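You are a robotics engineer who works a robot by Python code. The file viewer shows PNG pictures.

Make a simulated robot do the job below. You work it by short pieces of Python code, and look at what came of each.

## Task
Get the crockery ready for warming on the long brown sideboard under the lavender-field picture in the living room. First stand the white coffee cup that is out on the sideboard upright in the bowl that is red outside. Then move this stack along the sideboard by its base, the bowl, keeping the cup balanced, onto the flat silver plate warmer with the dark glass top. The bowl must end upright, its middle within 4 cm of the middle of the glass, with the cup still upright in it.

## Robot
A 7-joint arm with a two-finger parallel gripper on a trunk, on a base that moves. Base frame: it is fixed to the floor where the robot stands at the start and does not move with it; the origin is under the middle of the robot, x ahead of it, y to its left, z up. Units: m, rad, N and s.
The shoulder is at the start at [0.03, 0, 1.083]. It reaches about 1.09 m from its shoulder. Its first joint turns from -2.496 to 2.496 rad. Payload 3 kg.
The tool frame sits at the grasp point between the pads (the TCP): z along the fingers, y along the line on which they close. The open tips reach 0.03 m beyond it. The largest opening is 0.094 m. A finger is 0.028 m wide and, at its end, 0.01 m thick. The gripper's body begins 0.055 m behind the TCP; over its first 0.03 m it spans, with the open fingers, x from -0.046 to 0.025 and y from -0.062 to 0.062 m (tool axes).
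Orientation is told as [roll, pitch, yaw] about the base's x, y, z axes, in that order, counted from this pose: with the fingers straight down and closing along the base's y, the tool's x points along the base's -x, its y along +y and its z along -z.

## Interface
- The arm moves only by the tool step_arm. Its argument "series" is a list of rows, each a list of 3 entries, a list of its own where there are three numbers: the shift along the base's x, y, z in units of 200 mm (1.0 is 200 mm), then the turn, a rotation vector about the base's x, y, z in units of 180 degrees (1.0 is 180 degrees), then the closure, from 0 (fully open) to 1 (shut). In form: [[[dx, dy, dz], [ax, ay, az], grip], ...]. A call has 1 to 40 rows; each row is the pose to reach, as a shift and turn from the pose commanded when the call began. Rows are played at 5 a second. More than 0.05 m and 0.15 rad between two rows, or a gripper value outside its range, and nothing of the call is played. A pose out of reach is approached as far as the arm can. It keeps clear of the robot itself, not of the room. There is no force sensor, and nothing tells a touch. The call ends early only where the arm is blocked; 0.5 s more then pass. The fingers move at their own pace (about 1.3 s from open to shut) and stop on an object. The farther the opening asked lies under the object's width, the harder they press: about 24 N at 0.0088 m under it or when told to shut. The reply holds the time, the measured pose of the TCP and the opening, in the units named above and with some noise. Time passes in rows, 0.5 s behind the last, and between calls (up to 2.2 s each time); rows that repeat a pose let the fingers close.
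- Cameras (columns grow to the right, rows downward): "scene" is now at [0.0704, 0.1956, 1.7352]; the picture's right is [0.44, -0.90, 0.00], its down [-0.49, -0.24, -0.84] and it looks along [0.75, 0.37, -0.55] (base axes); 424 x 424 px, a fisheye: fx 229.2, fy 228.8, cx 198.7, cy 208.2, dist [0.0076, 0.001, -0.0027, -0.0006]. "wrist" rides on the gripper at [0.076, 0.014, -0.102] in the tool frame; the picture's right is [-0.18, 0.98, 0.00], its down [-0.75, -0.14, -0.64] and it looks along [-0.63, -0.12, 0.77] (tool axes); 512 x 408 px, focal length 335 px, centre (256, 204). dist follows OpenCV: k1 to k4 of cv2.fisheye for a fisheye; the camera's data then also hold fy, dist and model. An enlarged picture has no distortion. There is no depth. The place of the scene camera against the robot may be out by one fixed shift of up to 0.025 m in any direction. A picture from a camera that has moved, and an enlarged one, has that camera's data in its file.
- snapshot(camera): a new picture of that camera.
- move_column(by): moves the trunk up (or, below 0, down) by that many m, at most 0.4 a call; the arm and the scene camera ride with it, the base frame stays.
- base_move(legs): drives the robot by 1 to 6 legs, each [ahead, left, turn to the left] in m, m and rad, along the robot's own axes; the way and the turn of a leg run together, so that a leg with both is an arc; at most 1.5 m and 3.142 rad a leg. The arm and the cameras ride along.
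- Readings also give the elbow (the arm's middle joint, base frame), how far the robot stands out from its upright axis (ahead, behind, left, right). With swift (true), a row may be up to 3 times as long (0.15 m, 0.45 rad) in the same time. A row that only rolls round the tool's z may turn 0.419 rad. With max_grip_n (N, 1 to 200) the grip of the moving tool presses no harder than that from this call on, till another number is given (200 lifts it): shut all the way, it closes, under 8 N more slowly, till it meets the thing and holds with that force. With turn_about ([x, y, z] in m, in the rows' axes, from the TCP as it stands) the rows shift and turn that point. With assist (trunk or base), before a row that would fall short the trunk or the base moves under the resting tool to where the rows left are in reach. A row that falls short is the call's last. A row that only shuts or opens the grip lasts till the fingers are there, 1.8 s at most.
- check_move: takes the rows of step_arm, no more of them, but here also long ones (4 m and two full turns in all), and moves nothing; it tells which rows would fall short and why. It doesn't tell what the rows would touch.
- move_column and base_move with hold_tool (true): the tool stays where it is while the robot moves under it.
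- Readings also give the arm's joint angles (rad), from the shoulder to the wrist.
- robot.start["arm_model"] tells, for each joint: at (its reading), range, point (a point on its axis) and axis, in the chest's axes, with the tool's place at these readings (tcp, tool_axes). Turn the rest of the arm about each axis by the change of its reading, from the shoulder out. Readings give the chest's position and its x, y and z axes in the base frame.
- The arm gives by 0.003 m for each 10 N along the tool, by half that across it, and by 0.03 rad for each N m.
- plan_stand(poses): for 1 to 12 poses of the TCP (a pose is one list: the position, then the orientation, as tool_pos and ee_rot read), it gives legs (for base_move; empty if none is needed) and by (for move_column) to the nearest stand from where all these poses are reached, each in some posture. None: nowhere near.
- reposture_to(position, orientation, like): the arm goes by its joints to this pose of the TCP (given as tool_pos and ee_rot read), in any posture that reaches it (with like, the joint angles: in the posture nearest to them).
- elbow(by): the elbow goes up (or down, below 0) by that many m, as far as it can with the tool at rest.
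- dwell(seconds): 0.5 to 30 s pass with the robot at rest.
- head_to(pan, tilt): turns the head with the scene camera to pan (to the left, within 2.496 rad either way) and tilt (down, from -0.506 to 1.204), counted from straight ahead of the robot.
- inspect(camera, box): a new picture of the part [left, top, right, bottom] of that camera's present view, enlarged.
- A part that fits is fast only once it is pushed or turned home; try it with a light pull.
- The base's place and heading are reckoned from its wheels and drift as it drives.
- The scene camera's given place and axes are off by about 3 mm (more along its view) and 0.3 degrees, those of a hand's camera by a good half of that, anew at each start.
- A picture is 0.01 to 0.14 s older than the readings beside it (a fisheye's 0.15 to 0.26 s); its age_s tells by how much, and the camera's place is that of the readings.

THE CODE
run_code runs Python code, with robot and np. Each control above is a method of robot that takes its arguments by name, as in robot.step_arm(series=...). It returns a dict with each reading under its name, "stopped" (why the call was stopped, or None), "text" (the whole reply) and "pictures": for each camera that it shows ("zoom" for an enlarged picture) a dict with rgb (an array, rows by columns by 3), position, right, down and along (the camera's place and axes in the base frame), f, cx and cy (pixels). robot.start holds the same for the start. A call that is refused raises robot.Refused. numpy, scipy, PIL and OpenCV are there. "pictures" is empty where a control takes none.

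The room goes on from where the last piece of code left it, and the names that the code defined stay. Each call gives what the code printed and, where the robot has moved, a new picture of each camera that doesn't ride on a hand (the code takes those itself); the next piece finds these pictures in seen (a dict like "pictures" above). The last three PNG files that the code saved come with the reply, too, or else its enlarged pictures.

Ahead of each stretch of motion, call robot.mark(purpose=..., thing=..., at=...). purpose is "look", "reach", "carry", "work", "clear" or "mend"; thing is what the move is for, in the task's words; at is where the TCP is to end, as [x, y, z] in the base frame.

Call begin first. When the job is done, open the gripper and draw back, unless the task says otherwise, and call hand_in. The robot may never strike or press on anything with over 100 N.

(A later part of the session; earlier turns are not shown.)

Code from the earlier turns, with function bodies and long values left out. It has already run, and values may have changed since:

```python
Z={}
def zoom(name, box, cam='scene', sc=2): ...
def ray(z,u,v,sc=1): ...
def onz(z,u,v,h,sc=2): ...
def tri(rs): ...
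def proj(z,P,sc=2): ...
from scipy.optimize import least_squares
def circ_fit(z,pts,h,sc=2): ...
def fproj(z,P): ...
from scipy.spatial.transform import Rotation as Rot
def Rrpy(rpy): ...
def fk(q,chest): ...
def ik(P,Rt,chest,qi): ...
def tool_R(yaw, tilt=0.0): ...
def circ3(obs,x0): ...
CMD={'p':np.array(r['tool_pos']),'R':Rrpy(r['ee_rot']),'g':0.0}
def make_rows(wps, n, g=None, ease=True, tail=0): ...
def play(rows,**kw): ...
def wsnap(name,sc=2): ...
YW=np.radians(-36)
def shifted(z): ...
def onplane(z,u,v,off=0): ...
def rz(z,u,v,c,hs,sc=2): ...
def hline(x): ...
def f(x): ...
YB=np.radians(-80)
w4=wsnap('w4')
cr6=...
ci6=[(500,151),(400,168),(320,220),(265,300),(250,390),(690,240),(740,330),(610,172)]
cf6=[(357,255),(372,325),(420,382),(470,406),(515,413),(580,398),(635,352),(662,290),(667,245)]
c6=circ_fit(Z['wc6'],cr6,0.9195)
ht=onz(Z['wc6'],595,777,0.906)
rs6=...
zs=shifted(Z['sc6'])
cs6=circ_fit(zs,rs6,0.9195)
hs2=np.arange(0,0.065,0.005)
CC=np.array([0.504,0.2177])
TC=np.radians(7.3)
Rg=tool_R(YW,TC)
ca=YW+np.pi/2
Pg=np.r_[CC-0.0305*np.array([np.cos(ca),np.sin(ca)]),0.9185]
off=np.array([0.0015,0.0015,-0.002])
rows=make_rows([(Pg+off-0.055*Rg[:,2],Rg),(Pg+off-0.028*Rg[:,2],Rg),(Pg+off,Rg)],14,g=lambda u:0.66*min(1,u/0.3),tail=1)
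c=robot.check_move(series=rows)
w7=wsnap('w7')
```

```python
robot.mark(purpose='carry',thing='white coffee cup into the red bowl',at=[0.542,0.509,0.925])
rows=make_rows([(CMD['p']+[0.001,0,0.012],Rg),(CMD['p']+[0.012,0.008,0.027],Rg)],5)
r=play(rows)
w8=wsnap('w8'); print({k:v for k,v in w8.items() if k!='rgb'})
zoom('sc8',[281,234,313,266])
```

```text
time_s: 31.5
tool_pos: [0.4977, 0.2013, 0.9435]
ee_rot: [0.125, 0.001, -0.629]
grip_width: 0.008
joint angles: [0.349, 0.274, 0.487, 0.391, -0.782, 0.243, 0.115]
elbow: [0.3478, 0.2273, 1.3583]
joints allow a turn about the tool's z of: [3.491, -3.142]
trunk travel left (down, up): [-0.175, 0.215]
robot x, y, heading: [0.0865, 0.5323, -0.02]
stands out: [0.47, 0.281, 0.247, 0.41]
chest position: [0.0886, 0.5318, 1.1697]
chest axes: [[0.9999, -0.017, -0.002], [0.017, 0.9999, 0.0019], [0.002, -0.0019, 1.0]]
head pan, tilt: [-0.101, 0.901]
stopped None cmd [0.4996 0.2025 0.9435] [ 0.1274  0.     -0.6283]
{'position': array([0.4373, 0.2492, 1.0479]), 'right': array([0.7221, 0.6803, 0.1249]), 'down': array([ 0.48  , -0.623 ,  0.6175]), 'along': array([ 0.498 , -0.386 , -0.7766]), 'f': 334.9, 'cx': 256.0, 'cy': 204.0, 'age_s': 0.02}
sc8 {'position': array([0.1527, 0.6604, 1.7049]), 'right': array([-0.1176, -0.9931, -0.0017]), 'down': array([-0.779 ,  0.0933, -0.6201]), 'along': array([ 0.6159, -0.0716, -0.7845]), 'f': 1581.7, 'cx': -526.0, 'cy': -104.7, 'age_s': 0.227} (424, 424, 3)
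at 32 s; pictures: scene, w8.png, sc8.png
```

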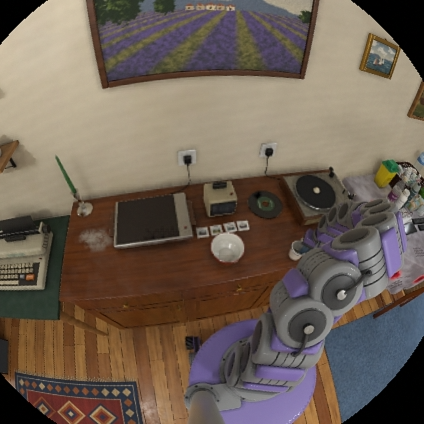

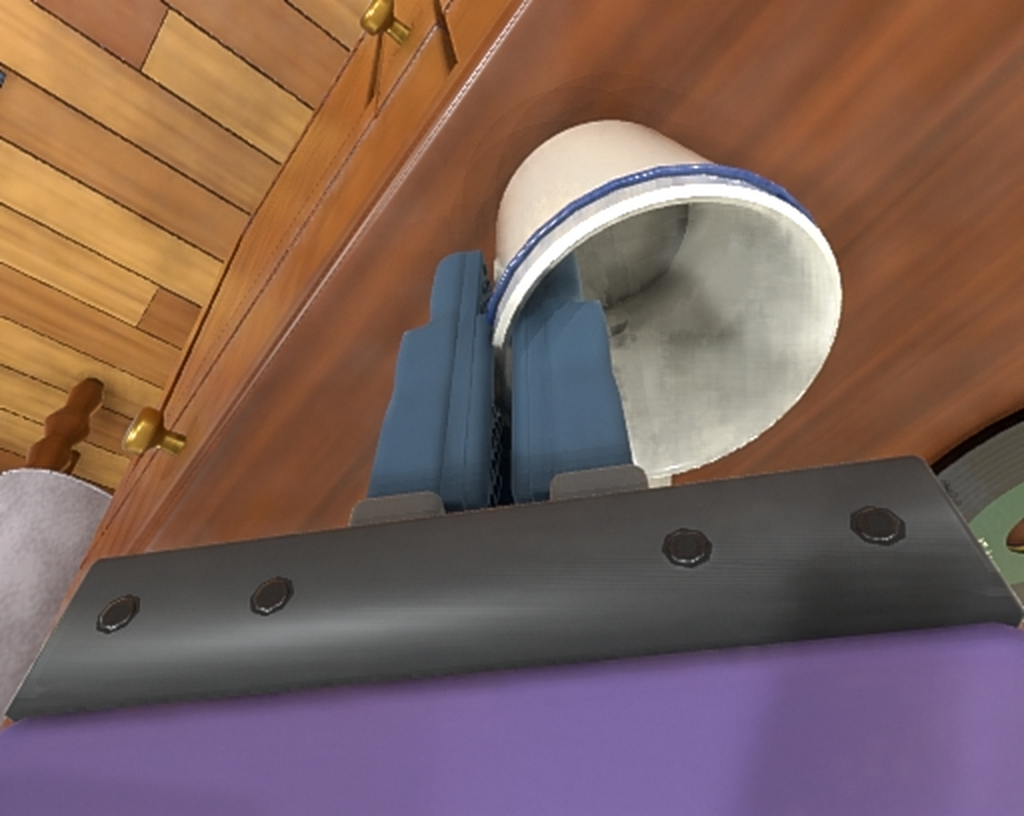

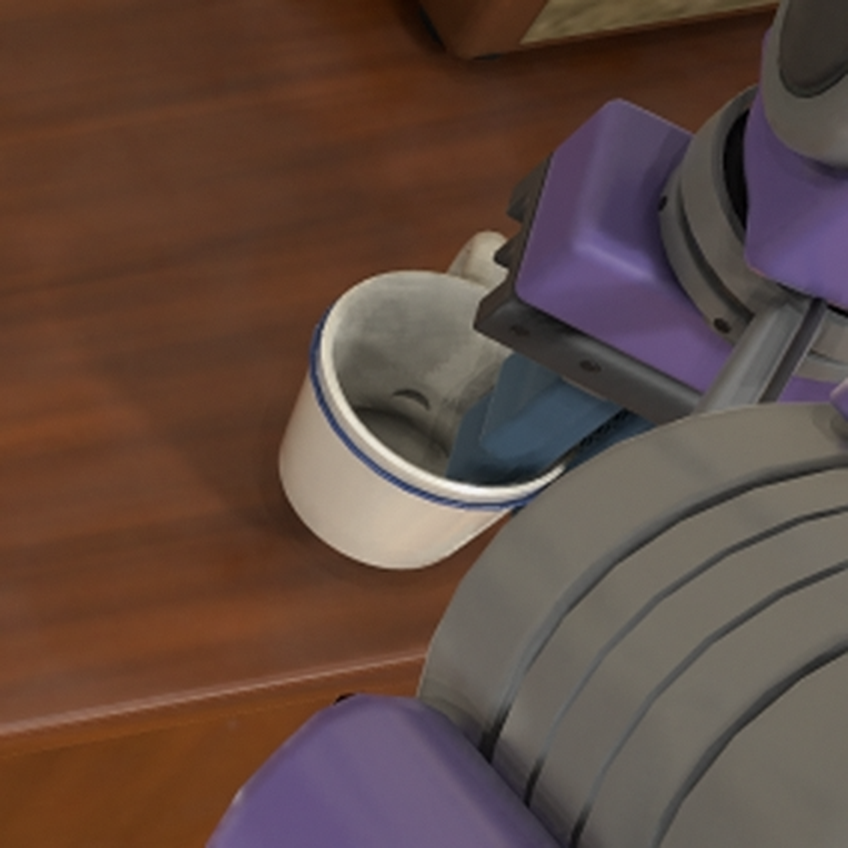

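```python
Rb=tool_R(YB,TC); cb_=YB+np.pi/2
CT=np.array([0.5718,0.5141])
Pb=np.r_[CT-0.0300*np.array([np.cos(cb_),np.sin(cb_)]),1.0]; print(Pb)
robot.mark(purpose='carry',thing='white coffee cup into the red bowl',at=[0.542,0.509,0.925])
rows=make_rows([([0.525,0.33,1.005],tool_R(np.radians(-55),TC)),([0.538,0.44,1.01],tool_R(np.radians(-72),TC)),(Pb+[0.0015,0,0],Rb)],16)
r=play(rows)
w9=wsnap('w9'); print({k:v for k,v in w9.items() if k!='rgb'})
zoom('b9',[203,217,251,265])
zoom('wc9',[200,30,440,250],cam='wrist')
```

```text
[0.5423 0.5089 1.    ]
time_s: 35.8
tool_pos: [0.5427, 0.5084, 1.0007]
ee_rot: [0.126, 0.003, -1.397]
grip_width: 0.0078
joint angles: [0.052, 0.188, 0.038, 0.562, -0.131, 0.068, 1.41]
elbow: [0.4462, 0.4972, 1.453]
joints allow a turn about the tool's z of: [2.618, -5.236]
trunk travel left (down, up): [-0.175, 0.215]
robot x, y, heading: [0.0865, 0.5323, -0.02]
stands out: [0.502, 0.28, 0.247, 0.25]
chest position: [0.0888, 0.5352, 1.1687]
chest axes: [[0.9999, -0.017, -0.0022], [0.017, 0.9999, -0.0004], [0.0022, 0.0003, 1.0]]
head pan, tilt: [-0.101, 0.899]
stopped None cmd [0.5438 0.5089 1.    ] [ 0.1274  0.     -1.3963]
{'position': array([0.5314, 0.5827, 1.1058]), 'right': array([ 0.9924, -0.0147,  0.1222]), 'down': array([-0.0877, -0.781 ,  0.6184]), 'along': array([ 0.0863, -0.6244, -0.7764]), 'f': 334.9, 'cx': 256.0, 'cy': 204.0, 'age_s': 0.043}
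b9 {'position': array([0.153 , 0.6642, 1.7046]), 'right': array([-0.1175, -0.9931,  0.0006]), 'down': array([-0.7791,  0.0918, -0.6201]), 'along': array([ 0.6158, -0.0733, -0.7845]), 'f': 1581.7, 'cx': 9.6, 'cy': -22.5, 'age_s': 0.217} (424, 424, 3)
wc9 {'position': array([0.5314, 0.5827, 1.1058]), 'right': array([ 0.9924, -0.0147,  0.1222]), 'down': array([-0.0877, -0.781 ,  0.6184]), 'along': array([ 0.0863, -0.6244, -0.7764]), 'f': 621.0, 'cx': 137.3, 'cy': 322.7, 'age_s': 0.043} (408, 512, 3)
at 36 s; pictures: scene, w9.png, b9.png, wc9.png
```

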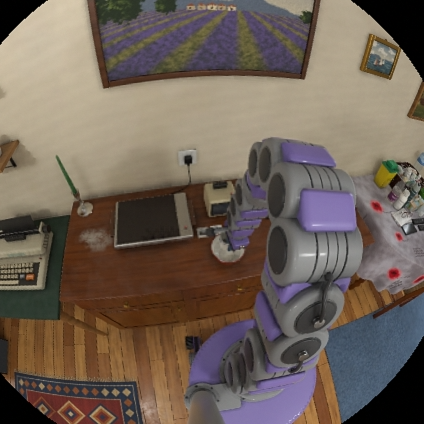

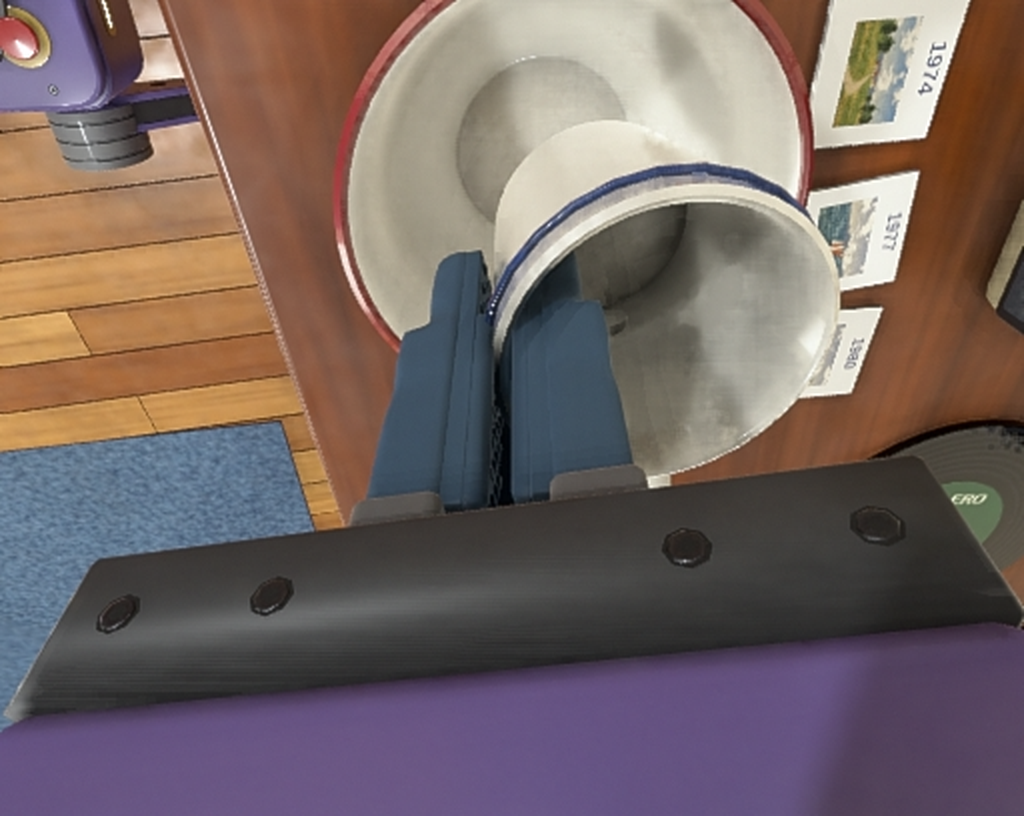

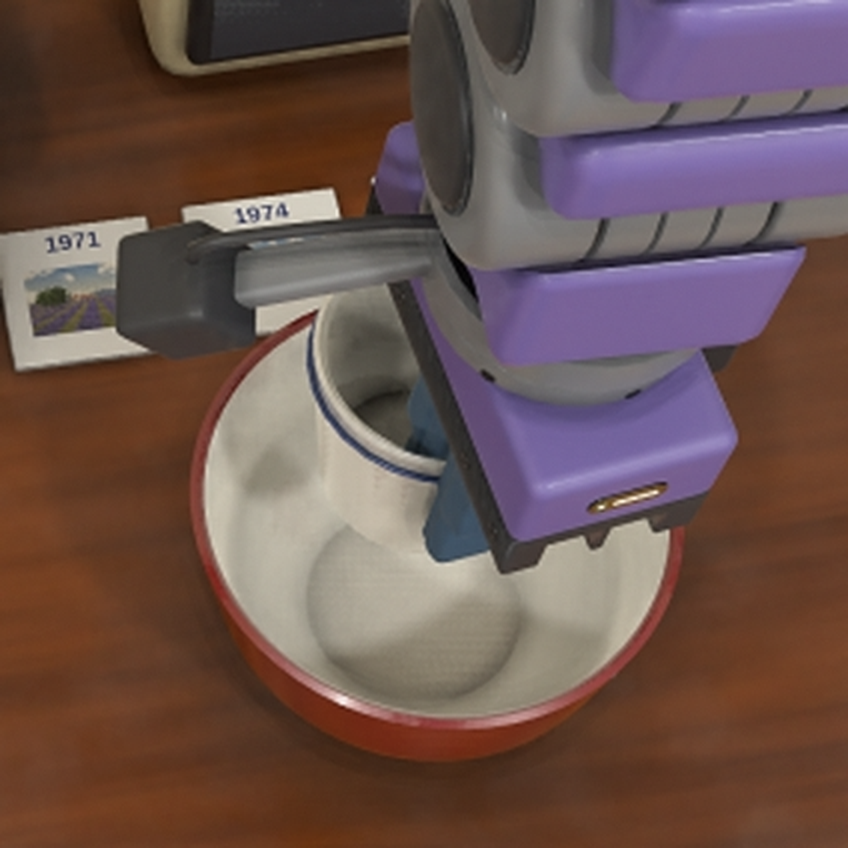

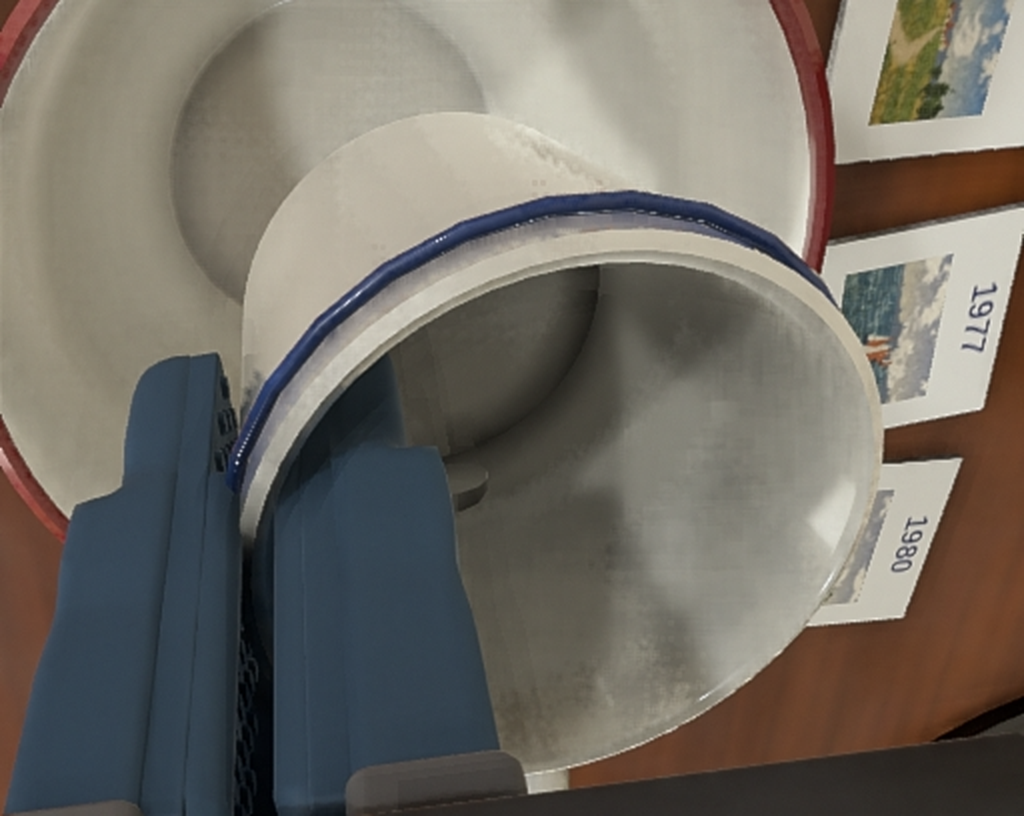

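```python
ph=np.linspace(0,2*np.pi,720)
def ring3(c,Rm,r_,h): return c+(np.c_[r_*np.cos(ph),r_*np.sin(ph),np.full_like(ph,h)])@Rm.T
def dist_ring(L,o,d): return np.linalg.norm(np.cross(L-o,d),axis=1).min()
def sil_d(c,Rm,prof,o,d):
    oo=Rm.T@(o-c); dd=Rm.T@d
    h=np.linspace(prof[0][1],prof[-1][1],120); r_=np.interp(h,[q[1] for q in prof],[q[0] for q in prof])
    P=oo+np.outer((h-oo[2])/dd[2],dd); return (np.hypot(P[:,0],P[:,1])-r_).min()
def ring_d(c,Rm,r_,h,o,d):
    oo=Rm.T@(o-c); dd=Rm.T@d; P=oo+dd*(h-oo[2])/dd[2]; return np.hypot(P[0],P[1])-r_
CUPP=[(0.0247,0),(0.0265,0.003),(0.0298,0.027),(0.0339,0.0595)]
def fit_body(obs,x0,prof,rim):
    def f(x):
        c=x[:3];Rm=Rot.from_rotvec([x[3],x[4],0]).as_matrix(); out=[]
        for z,rp,sp in obs:
            out+=[ring_d(c,Rm,rim[0],rim[1],*ray(z,u,v,2)) for u,v in rp]
            out+=[sil_d(c,Rm,prof,*ray(z,u,v,2)) for u,v in sp]
        return np.array(out)
    r_=least_squares(f,x0,x_scale=[.01,.01,.01,.1,.1]); Rm=Rot.from_rotvec([r_.x[3],r_.x[4],0]).as_matrix()
    print('base',r_.x[:3],'axis',Rm[:,2],'tilt deg',round(np.degrees(np.hypot(*r_.x[3:])),2),'top',r_.x[:3]+Rm[:,2]*rim[1],'res',np.abs(r_.fun).max().round(4)); return r_.x
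rp9=[(620,227),(520,240),(420,285),(330,360),(265,450),(720,243),(800,285),(860,350),(883,430),(870,520),(825,605),(750,683),(660,740),(570,768)]
sp9=[(243,300),(258,240),(300,182),(360,137),(420,114),(470,112),(520,128),(580,160),(243,380)]
fit_body([(Z['wc9'],rp9,sp9)],[0.572,0.514,0.94,0,0],CUPP,(0.034,0.0605))
print('check on standing cup'); fit_body([(Z['wc6'],cr6,[(400,107),(440,82),(500,70),(560,82),(610,110),(645,143)])],[0.504,0.217,0.86,0,0],CUPP,(0.034,0.0605))
print('bowl',circ_fit(w9,[(422,0),(375,58),(345,130),(335,200),(342,265),(365,315),(395,352),(760,0),(795,55),(812,120),(812,175)],0.928))
print('floor',circ_fit(w9,[(545,56),(495,75),(465,115),(457,160),(470,200),(492,222),(595,73),(622,110)],0.866))
print('w4 bowl',circ_fit(w4,[(358,0),(312,65),(288,140),(285,200),(305,275),(355,340),(417,378),(592,385),(670,335),(725,255),(746,165),(735,85),(670,0)],0.928))
print('w4 floor',circ_fit(w4,[(515,57),(460,78),(432,140),(455,200),(515,228),(578,200),(600,140),(575,82)],0.866))
```

```text
base [0.572  0.5108 0.9426] axis [ 0.0088 -0.0227  0.9997] tilt deg 1.4 top [0.5725 0.5095 1.0031] res 0.0006
check on standing cup
base [0.5035 0.216  0.859 ] axis [0.0095 0.0241 0.9997] tilt deg 1.49 top [0.5041 0.2175 0.9195] res 0.0003
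bowl (array([0.571 , 0.5043, 0.0677]), np.float64(0.0006153744657438343))
floor (array([0.5707, 0.5047, 0.0308]), np.float64(0.00040109299647217433))
w4 bowl (array([0.57  , 0.5054, 0.0679]), np.float64(0.0014509811311509135))
w4 floor (array([0.5709, 0.5052, 0.0309]), np.float64(0.00028470267004467725))
at 36 s; pictures: none, as the robot has not moved
```

```python
tcp=np.array(r['tool_pos']); base=np.array([0.572,0.5108,0.9426])
dR=Rot.from_rotvec([-0.035,-0.010,0]).as_matrix()
B=np.array([0.5708,0.5047]); tb=np.r_[B+0.007*np.array([np.cos(np.radians(100)),np.sin(np.radians(100))]),0.8680]
newtcp=tb-dR@(base-tcp); dl=newtcp-tcp; print(newtcp,dl)
robot.mark(purpose='carry',thing='white coffee cup into the red bowl',at=list(map(float,newtcp)))
Rn=dR@CMD['R']; Pn=CMD['p']+dl
rows=make_rows([(Pn+[-0.0005,0.003,0.045],Rn),(Pn+[0,0.001,0.015],Rn),(Pn,Rn)],11)
r=play(rows)
w10=wsnap('w10'); print({k:v for k,v in w10.items() if k!='rgb'})
zoom('b10',[203,222,251,270])
```

```text
[0.5397 0.5112 0.9259] [-0.003   0.0028 -0.0748]
time_s: 38.3
tool_pos: [0.5392, 0.5109, 0.9274]
ee_rot: [0.129, -0.036, -1.398]
grip_width: 0.0078
joint angles: [0.035, 0.253, -0.007, 0.569, -0.082, -0.009, 1.435]
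elbow: [0.4819, 0.5167, 1.3836]
joints allow a turn about the tool's z of: [3.665, -6.283]
trunk travel left (down, up): [-0.175, 0.215]
robot x, y, heading: [0.0865, 0.5323, -0.02]
stands out: [0.497, 0.279, 0.247, 0.25]
chest position: [0.0891, 0.5356, 1.1686]
chest axes: [[0.9999, -0.017, -0.0025], [0.017, 0.9999, -0.0007], [0.0025, 0.0007, 1.0]]
head pan, tilt: [-0.101, 0.899]
stopped None cmd [0.5408 0.5117 0.9252] [ 0.1312 -0.0362 -1.3963]
{'position': array([0.5258, 0.5909, 1.0283]), 'right': array([ 0.9912, -0.0098,  0.1321]), 'down': array([-0.0934, -0.7587,  0.6447]), 'along': array([ 0.0939, -0.6514, -0.7529]), 'f': 334.9, 'cx': 256.0, 'cy': 204.0, 'age_s': 0.038}
b10 {'position': array([0.1535, 0.6648, 1.7045]), 'right': array([-0.1175, -0.9931,  0.001 ]), 'down': array([-0.7793,  0.0916, -0.6199]), 'along': array([ 0.6156, -0.0736, -0.7846]), 'f': 1581.7, 'cx': 8.7, 'cy': -58.7, 'age_s': 0.211} (424, 424, 3)
at 38 s; pictures: scene, w10.png, b10.png
```

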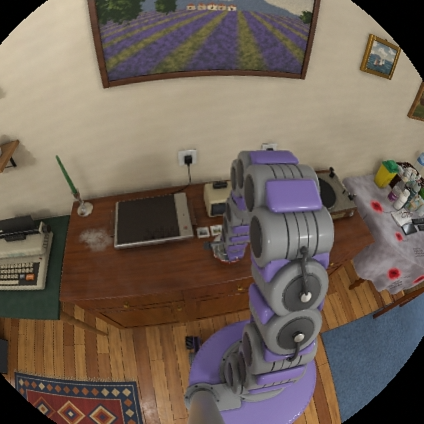

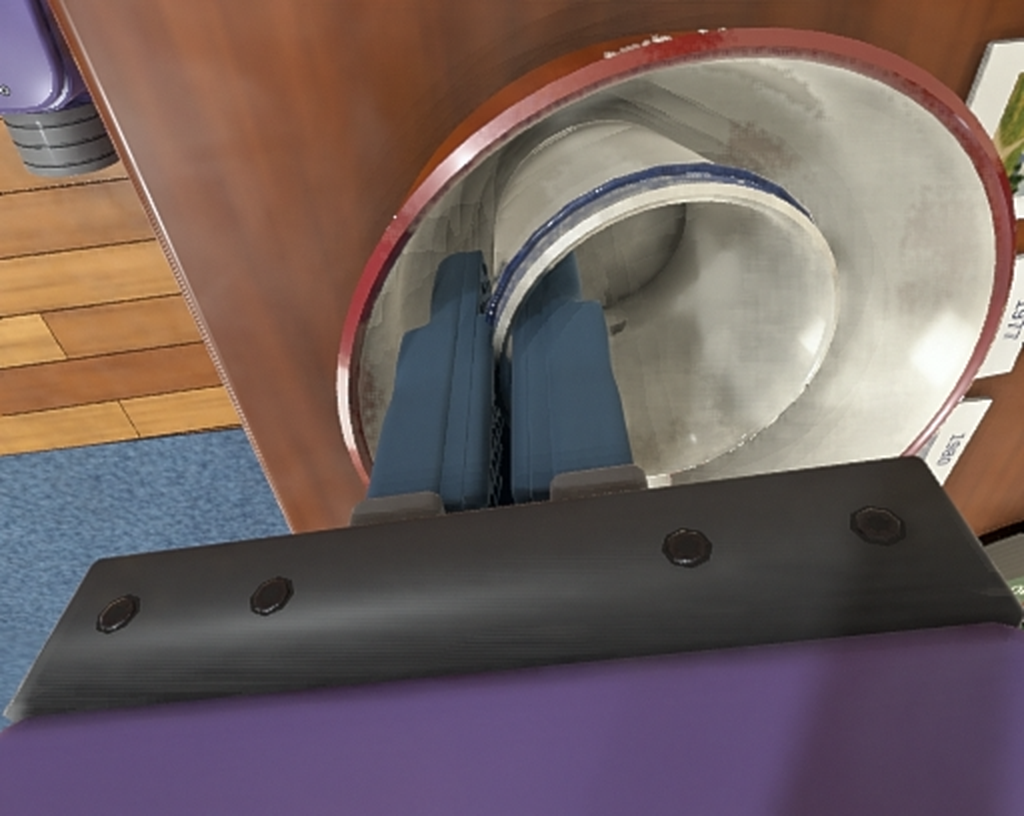

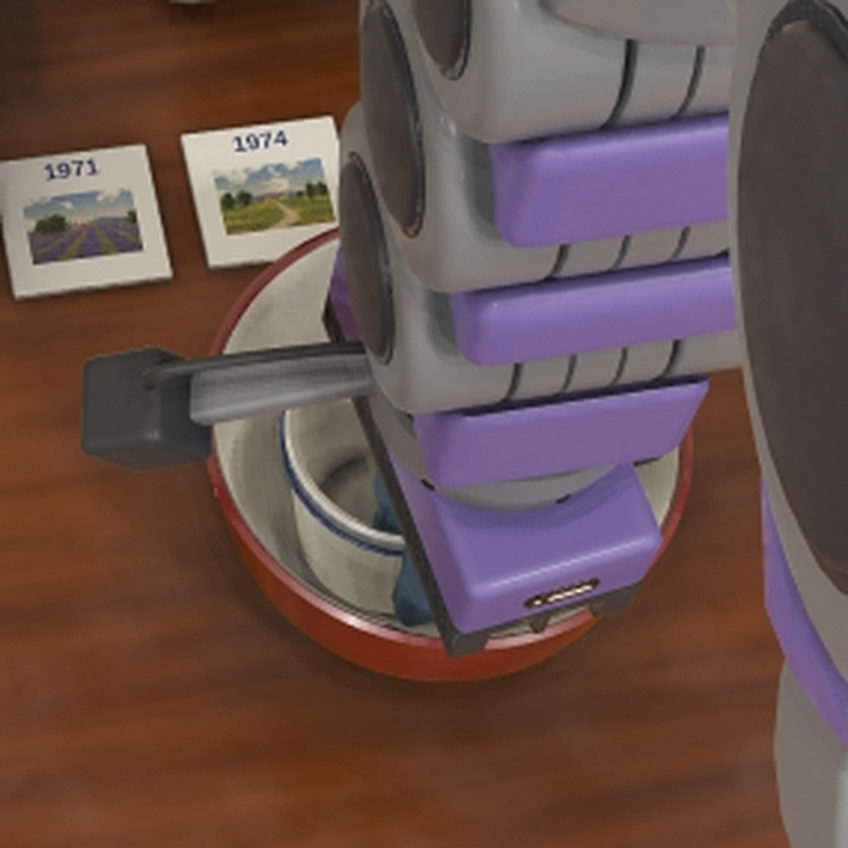

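```python
BOWLP=[(0.034,0),(0.044,0.01),(0.052,0.02),(0.0576,0.03),(0.0612,0.04),(0.0639,0.05),(0.0677,0.068)]
br10=[(366,487),(343,435),(336,380),(352,295),(400,210),(470,135),(560,76),(660,40),(760,28),(850,40),(930,76),(990,135),(1018,220),(1008,310),(972,388),(922,457)]
print(circ_fit(w10,br10,0.928))
def fit_ring(obs,x0,R_):
    def f(x):
        Rm=Rot.from_rotvec([x[3],x[4],0]).as_matrix()
        return np.array([ring_d(x[:3],Rm,R_,0,*ray(z,u,v,2)) for z,pts in obs for u,v in pts])
    r_=least_squares(f,x0,x_scale=[.01,.01,.01,.1,.1]); print('centre',r_.x[:3],'axis',Rot.from_rotvec([r_.x[3],r_.x[4],0]).as_matrix()[:,2],'tilt',round(np.degrees(np.hypot(*r_.x[3:])),2),'res',np.abs(r_.fun).max().round(4)); return r_.x
fit_ring([(w10,br10)],[0.57,0.5,0.928,0,0],0.0677)
zoom('wc10',[200,30,440,250],cam='wrist')
```

```text
(array([0.5724, 0.5018, 0.0681]), np.float64(0.001181239588899749))
centre [0.5722 0.5021 0.9279] axis [-0.0098  0.0184  0.9998] tilt 1.19 res 0.0005
wc10 {'position': array([0.5258, 0.5909, 1.0283]), 'right': array([ 0.9912, -0.0098,  0.1321]), 'down': array([-0.0934, -0.7587,  0.6447]), 'along': array([ 0.0939, -0.6514, -0.7529]), 'f': 621.0, 'cx': 137.3, 'cy': 322.7, 'age_s': 0.038} (408, 512, 3)
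at 38 s; pictures: wc10.png
```

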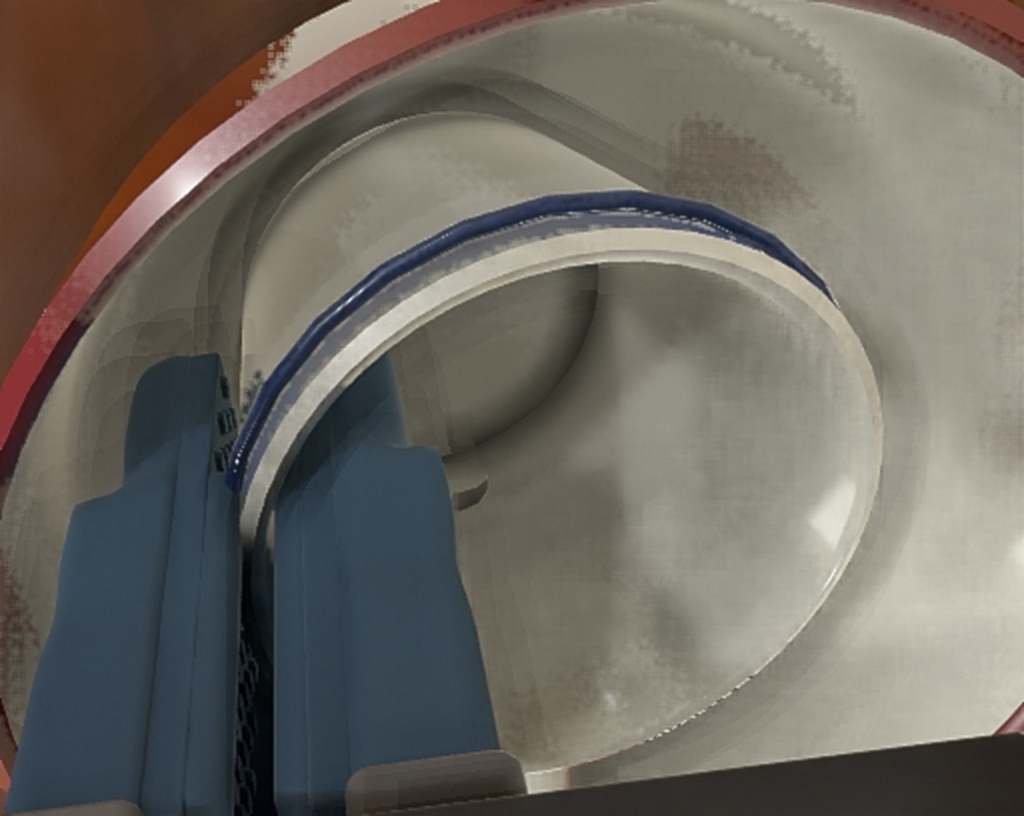

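```python
robot.mark(purpose='clear',thing='white coffee cup',at=[0.539,0.511,0.926])
d_=[0,0,-0.0015/0.2]
rows=[[d_,[0,0,0],1.0],[d_,[0,0,0],1.0],[d_,[0,0,0],0.92],[d_,[0,0,0],0.88],[d_,[0,0,0],0.83],[d_,[0,0,0],0.83]]
r=play(rows)
w11=wsnap('w11'); print({k:v for k,v in w11.items() if k!='rgb'})
zoom('b11',[203,222,251,270])
```

```text
time_s: 40.0
tool_pos: [0.5396, 0.5118, 0.9253]
ee_rot: [0.131, -0.036, -1.398]
grip_width: 0.0157
joint angles: [0.035, 0.253, -0.007, 0.569, -0.08, -0.012, 1.435]
elbow: [0.4787, 0.5178, 1.3851]
joints allow a turn about the tool's z of: [3.665, -6.283]
trunk travel left (down, up): [-0.175, 0.215]
robot x, y, heading: [0.0865, 0.5323, -0.02]
stands out: [0.497, 0.279, 0.247, 0.25]
chest position: [0.0889, 0.5354, 1.1687]
chest axes: [[0.9999, -0.017, -0.0023], [0.017, 0.9999, -0.0005], [0.0023, 0.0005, 1.0]]
head pan, tilt: [-0.101, 0.899]
stopped None cmd [0.5408 0.5117 0.9237] [ 0.1312 -0.0362 -1.3963]
{'position': array([0.5259, 0.5898, 1.026 ]), 'right': array([ 0.9908, -0.008 ,  0.1353]), 'down': array([-0.0944, -0.7568,  0.6468]), 'along': array([ 0.0971, -0.6536, -0.7506]), 'f': 334.9, 'cx': 256.0, 'cy': 204.0, 'age_s': 0.034}
b11 {'position': array([0.1532, 0.6645, 1.7046]), 'right': array([-0.1175, -0.9931,  0.0008]), 'down': array([-0.7792,  0.0917, -0.6201]), 'along': array([ 0.6157, -0.0735, -0.7846]), 'f': 1581.7, 'cx': 8.7, 'cy': -58.7, 'age_s': 0.241} (424, 424, 3)
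at 40 s; pictures: scene, w11.png, b11.png
```

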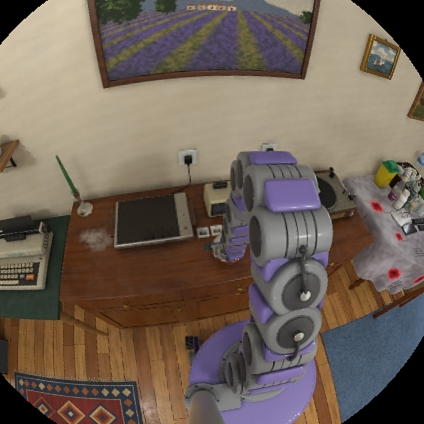

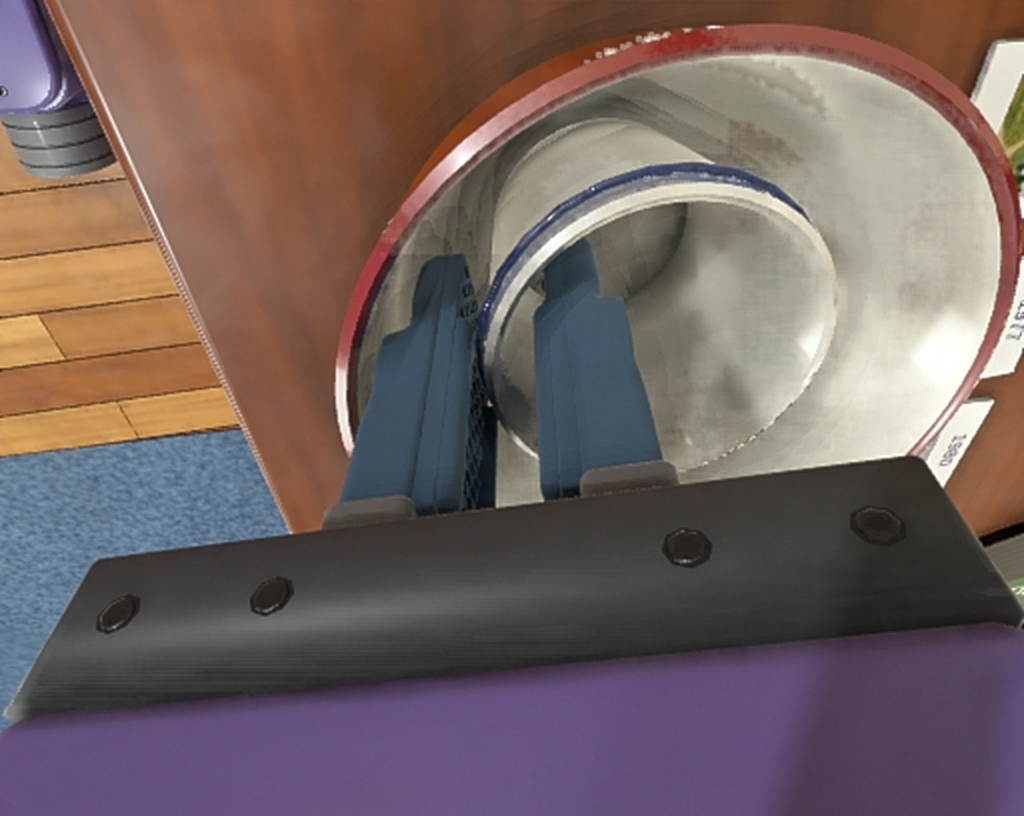

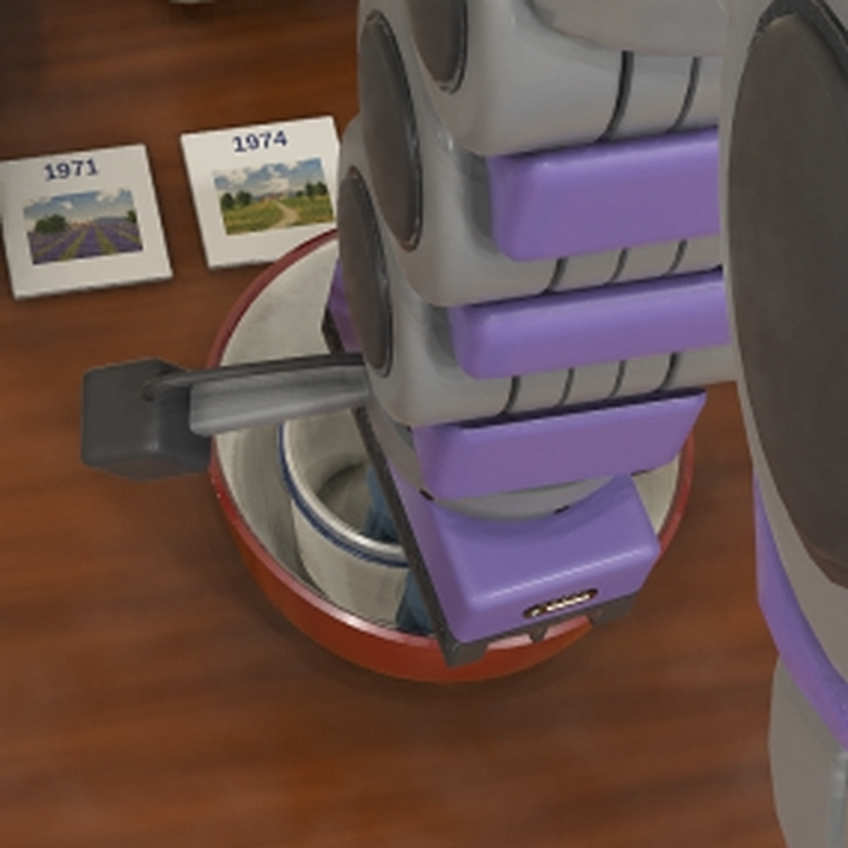

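```python
TB=np.radians(13.0); RB=tool_R(YB,TB); B=np.array([0.5723,0.502]); u_=np.array([np.cos(cb_),np.sin(cb_)])
PB=np.r_[B-0.0648*u_,0.925]; print(PB)
zt=CMD['R'][:,2]; P0=CMD['p'].copy(); Rc=CMD['R'].copy()
robot.mark(purpose='reach',thing='red bowl',at=list(map(float,PB)))
pre=PB+np.array([0.0012,0,0])-0.048*RB[:,2]
rows=make_rows([(P0-0.02*zt,Rc),(P0-0.040*zt,Rc),((P0-0.04*zt+pre)/2+[0,0,0.009],tool_R(YB,np.radians(10))),(pre,RB)],11)
r=play(rows)
w12=wsnap('w12'); print({k:v for k,v in w12.items() if k!='rgb'})
zoom('b12',[203,222,251,270])
```

```text
[0.5085 0.4907 0.925 ]
time_s: 42.5
tool_pos: [0.4994, 0.4876, 0.9722]
ee_rot: [0.226, -0.004, -1.396]
grip_width: 0.0162
joint angles: [0.152, 0.187, 0.033, 0.635, -0.147, -0.058, 1.333]
elbow: [0.4278, 0.4709, 1.4294]
joints allow a turn about the tool's z of: [3.316, -5.76]
trunk travel left (down, up): [-0.175, 0.215]
robot x, y, heading: [0.0865, 0.5323, -0.02]
stands out: [0.452, 0.28, 0.247, 0.25]
chest position: [0.0886, 0.5349, 1.1687]
chest axes: [[0.9999, -0.017, -0.0021], [0.017, 0.9999, -0.0001], [0.0021, 0.0, 1.0]]
head pan, tilt: [-0.101, 0.899]
stopped None cmd [0.4991 0.4889 0.9718] [ 0.2269  0.     -1.3963]
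{'position': array([0.476 , 0.5625, 1.076 ]), 'right': array([ 0.9755, -0.0144,  0.2195]), 'down': array([-0.1456, -0.7903,  0.5952]), 'along': array([ 0.165 , -0.6126, -0.773 ]), 'f': 334.9, 'cx': 256.0, 'cy': 204.0, 'age_s': 0.028}
b12 {'position': array([0.1527, 0.6638, 1.7046]), 'right': array([-0.1175, -0.9931,  0.0003]), 'down': array([-0.779 ,  0.092 , -0.6202]), 'along': array([ 0.6159, -0.0731, -0.7844]), 'f': 1581.7, 'cx': 8.7, 'cy': -58.7, 'age_s': 0.235} (424, 424, 3)
at 43 s; pictures: scene, w12.png, b12.png
```

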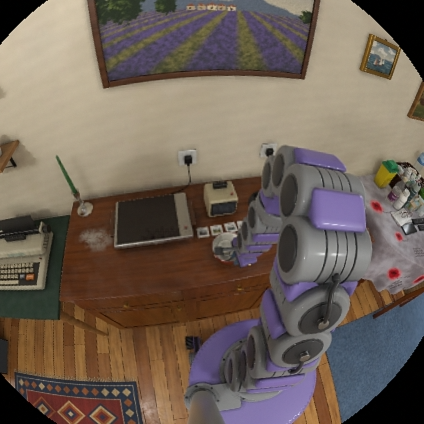

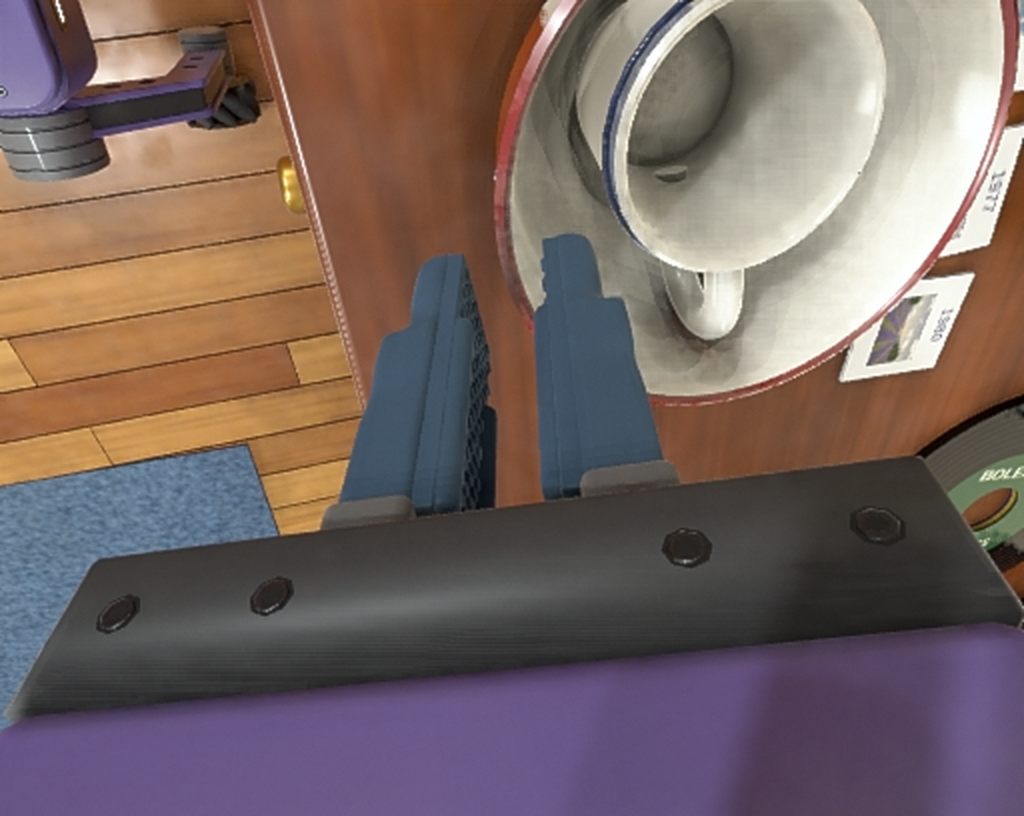

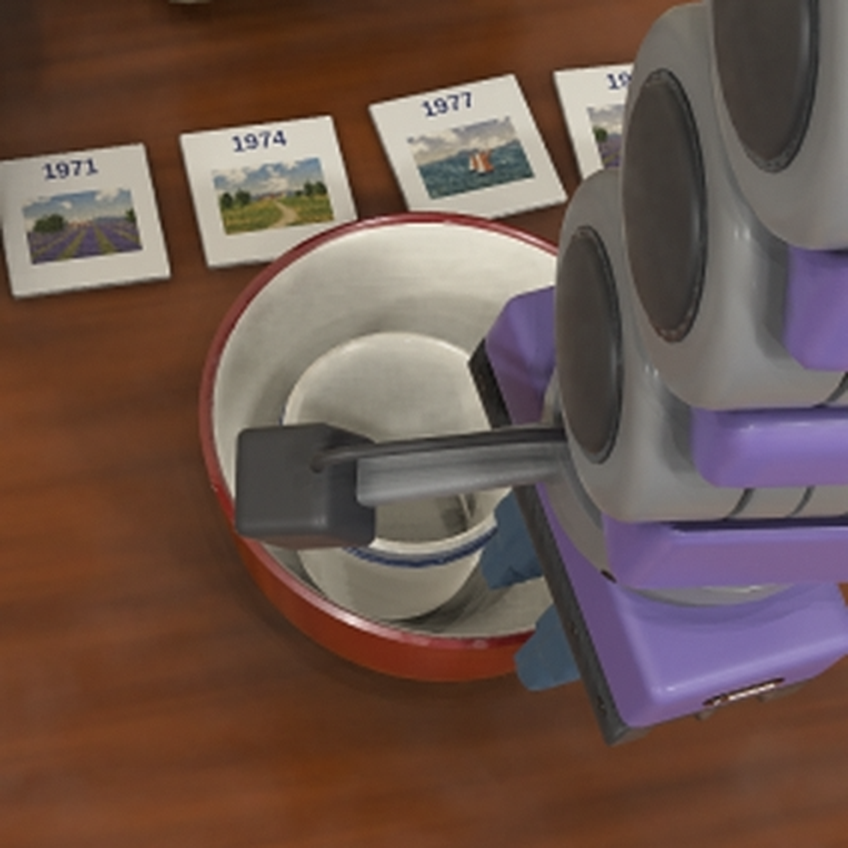

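```python
br12=[(565,0),(525,70),(500,140),(494,200),(503,270),(531,330),(655,404),(720,403),(790,382),(860,337),(930,270),(985,180),(1016,80),(1017,10)]
c12=circ_fit(w12,br12,0.928); print('bowl',c12)
cr12=[(700,0),(655,45),(625,100),(613,160),(625,220),(660,260),(710,272),(770,261),(825,220),(868,155),(886,85),(878,30)]
print('cup',circ_fit(w12,cr12,0.928))
fit_body([(w12,cr12,[(622,5),(595,35),(578,80),(580,120),(592,150)])],[0.57,0.51,0.868,0,0],CUPP,(0.034,0.0605))
tcp=np.array(r['tool_pos']); Rt=Rrpy(r['ee_rot'])
q=tcp+Rt[:,2]*(0.925-tcp[2])/Rt[2,2]; dq=q[:2]-c12[0][:2]; print('arrive',q,'radial',dq@u_,'tangential',dq@np.array([-u_[1],u_[0]]))
```

```text
bowl (array([0.5716, 0.5025, 0.0673]), np.float64(0.0006639857380686953))
cup (array([0.5664, 0.5146, 0.0342]), np.float64(0.0005844226204109598))
base [0.5682 0.514  0.8669] axis [-0.0247  0.0068  0.9997] tilt deg 1.47 top [0.5667 0.5144 0.9273] res 0.0006
arrive [0.5101 0.4893 0.925 ] radial -0.06283839436980952 tangential -0.002338016248994471
at 43 s; pictures: none, as the robot has not moved
```

```python
tg=np.array([-u_[1],u_[0]])
tgt=np.r_[c12[0][:2]-0.0645*u_,0.925]; dl=tgt-tcp+[0,0,-0.001]; print(tgt,dl)
robot.mark(purpose='reach',thing='red bowl',at=list(map(float,tgt)))
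Pn=CMD['p']+dl
rows=make_rows([(Pn-0.036*RB[:,2],RB),(Pn,RB)],7,tail=1)
rows.append([rows[-1][0],rows[-1][1],1.0])
r=play(rows)
w13=wsnap('w13'); print({k:v for k,v in w13.items() if k!='rgb'})
zoom('b13',[203,222,251,270])
```

```text
[0.5081 0.4913 0.925 ] [ 0.0087  0.0037 -0.0482]
time_s: 44.7
tool_pos: [0.507, 0.4932, 0.9259]
ee_rot: [0.227, -0.004, -1.398]
grip_width: 0.0087
joint angles: [0.136, 0.237, 0.014, 0.625, -0.19, -0.096, 1.415]
elbow: [0.4556, 0.4755, 1.3835]
joints allow a turn about the tool's z of: [3.491, -5.934]
trunk travel left (down, up): [-0.175, 0.215]
robot x, y, heading: [0.0865, 0.5323, -0.02]
stands out: [0.46, 0.28, 0.247, 0.25]
chest position: [0.0898, 0.5333, 1.1665]
chest axes: [[0.9999, -0.017, -0.0022], [0.017, 0.9999, -0.0002], [0.0022, 0.0001, 1.0]]
head pan, tilt: [-0.101, 0.899]
stopped None cmd [0.5077 0.4926 0.9236] [ 0.2269  0.     -1.3963]
{'position': array([0.4837, 0.5658, 1.0295]), 'right': array([ 0.9747, -0.016 ,  0.223 ]), 'down': array([-0.1493, -0.7891,  0.5959]), 'along': array([ 0.1665, -0.6141, -0.7715]), 'f': 334.9, 'cx': 256.0, 'cy': 204.0, 'age_s': 0.022}
b13 {'position': array([0.153 , 0.6639, 1.7023]), 'right': array([-0.1175, -0.9931,  0.0004]), 'down': array([-0.7791,  0.092 , -0.6201]), 'along': array([ 0.6158, -0.0732, -0.7845]), 'f': 1581.7, 'cx': 8.7, 'cy': -58.7, 'age_s': 0.229} (424, 424, 3)
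at 45 s; pictures: scene, w13.png, b13.png
```

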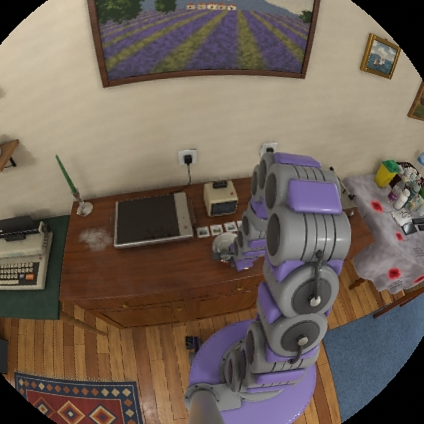

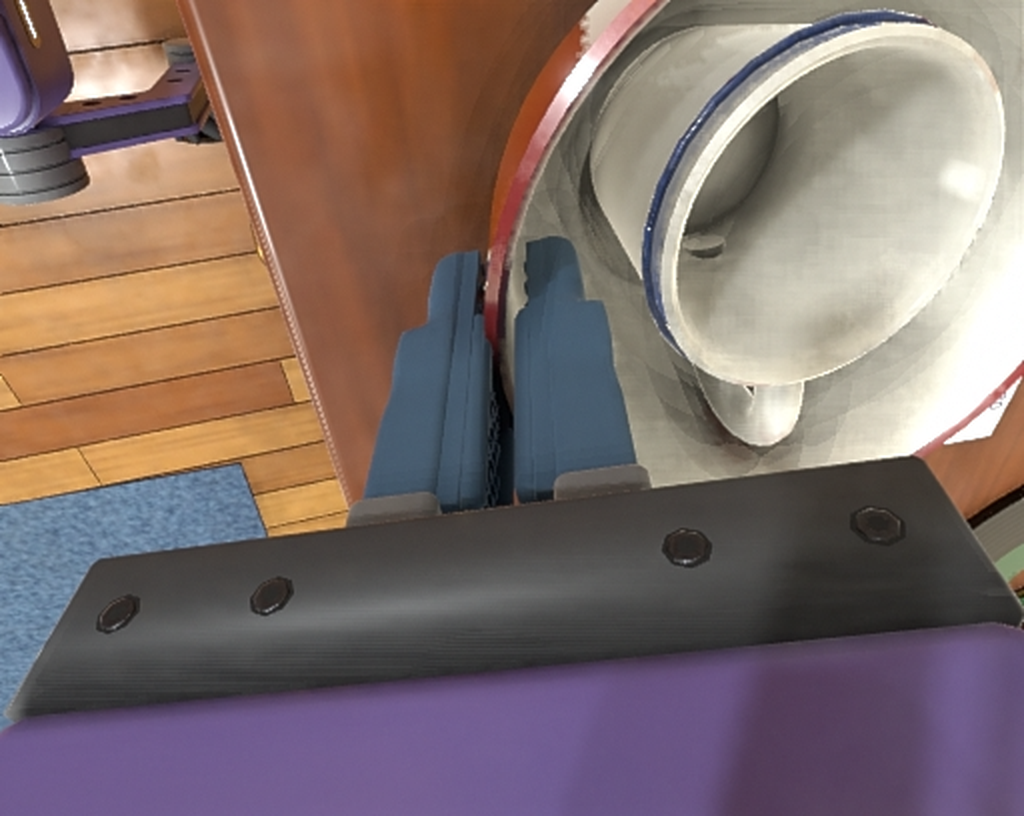

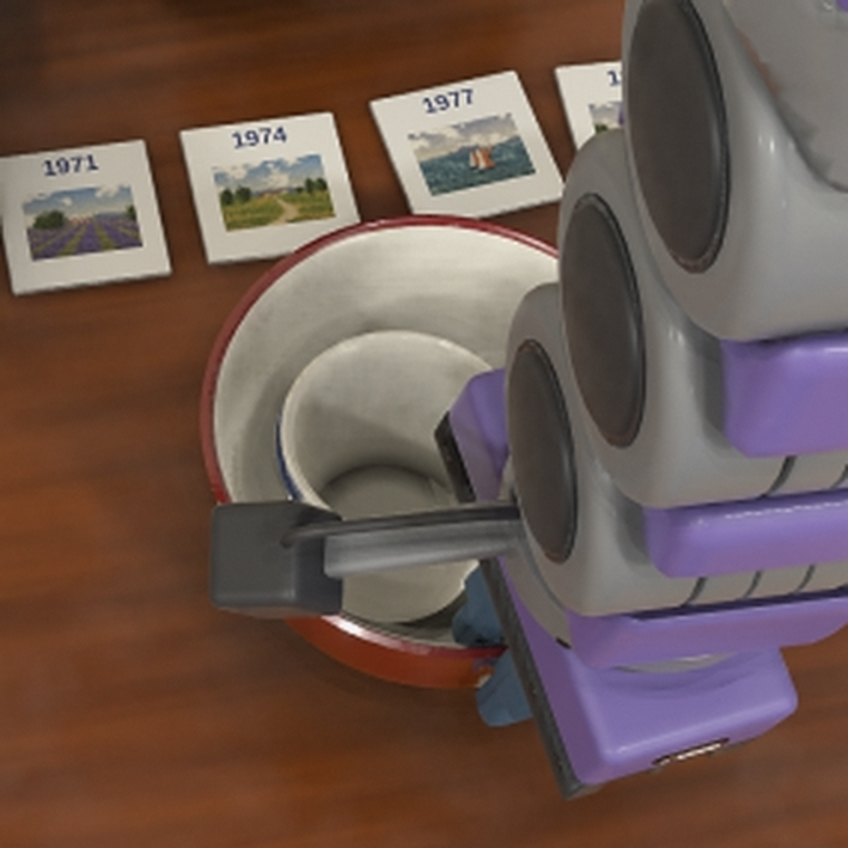

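```python
robot.mark(purpose='carry',thing='red bowl with the cup onto the plate warmer',at=[0.706,0.820,0.968])
rows=make_rows([(CMD['p']+[0,0.002,0.022],RB)],6)
r=play(rows)
w14=wsnap('w14'); print({k:v for k,v in w14.items() if k!='rgb'})
zoom('b14',[203,222,251,270])
```

```text
time_s: 46.2
tool_pos: [0.5074, 0.4936, 0.9477]
ee_rot: [0.222, 0.001, -1.397]
grip_width: 0.0086
joint angles: [0.134, 0.213, 0.024, 0.625, -0.192, -0.07, 1.405]
elbow: [0.447, 0.4744, 1.4027]
joints allow a turn about the tool's z of: [3.491, -5.934]
trunk travel left (down, up): [-0.175, 0.215]
robot x, y, heading: [0.0865, 0.5323, -0.02]
stands out: [0.46, 0.28, 0.247, 0.25]
chest position: [0.0899, 0.5332, 1.1664]
chest axes: [[0.9999, -0.017, -0.0023], [0.017, 0.9999, -0.0001], [0.0023, 0.0001, 1.0]]
head pan, tilt: [-0.101, 0.899]
stopped None cmd [0.5077 0.4946 0.9456] [ 0.2269  0.     -1.3963]
{'position': array([0.4852, 0.5673, 1.052 ]), 'right': array([ 0.9767, -0.0155,  0.2144]), 'down': array([-0.1431, -0.7912,  0.5946]), 'along': array([ 0.1605, -0.6114, -0.7749]), 'f': 334.9, 'cx': 256.0, 'cy': 204.0, 'age_s': 0.019}
b14 {'position': array([0.1532, 0.6638, 1.7023]), 'right': array([-0.1175, -0.9931,  0.0003]), 'down': array([-0.7792,  0.092 , -0.62  ]), 'along': array([ 0.6157, -0.0731, -0.7846]), 'f': 1581.7, 'cx': 8.7, 'cy': -58.7, 'age_s': 0.226} (424, 424, 3)
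at 46 s; pictures: scene, w14.png, b14.png
```

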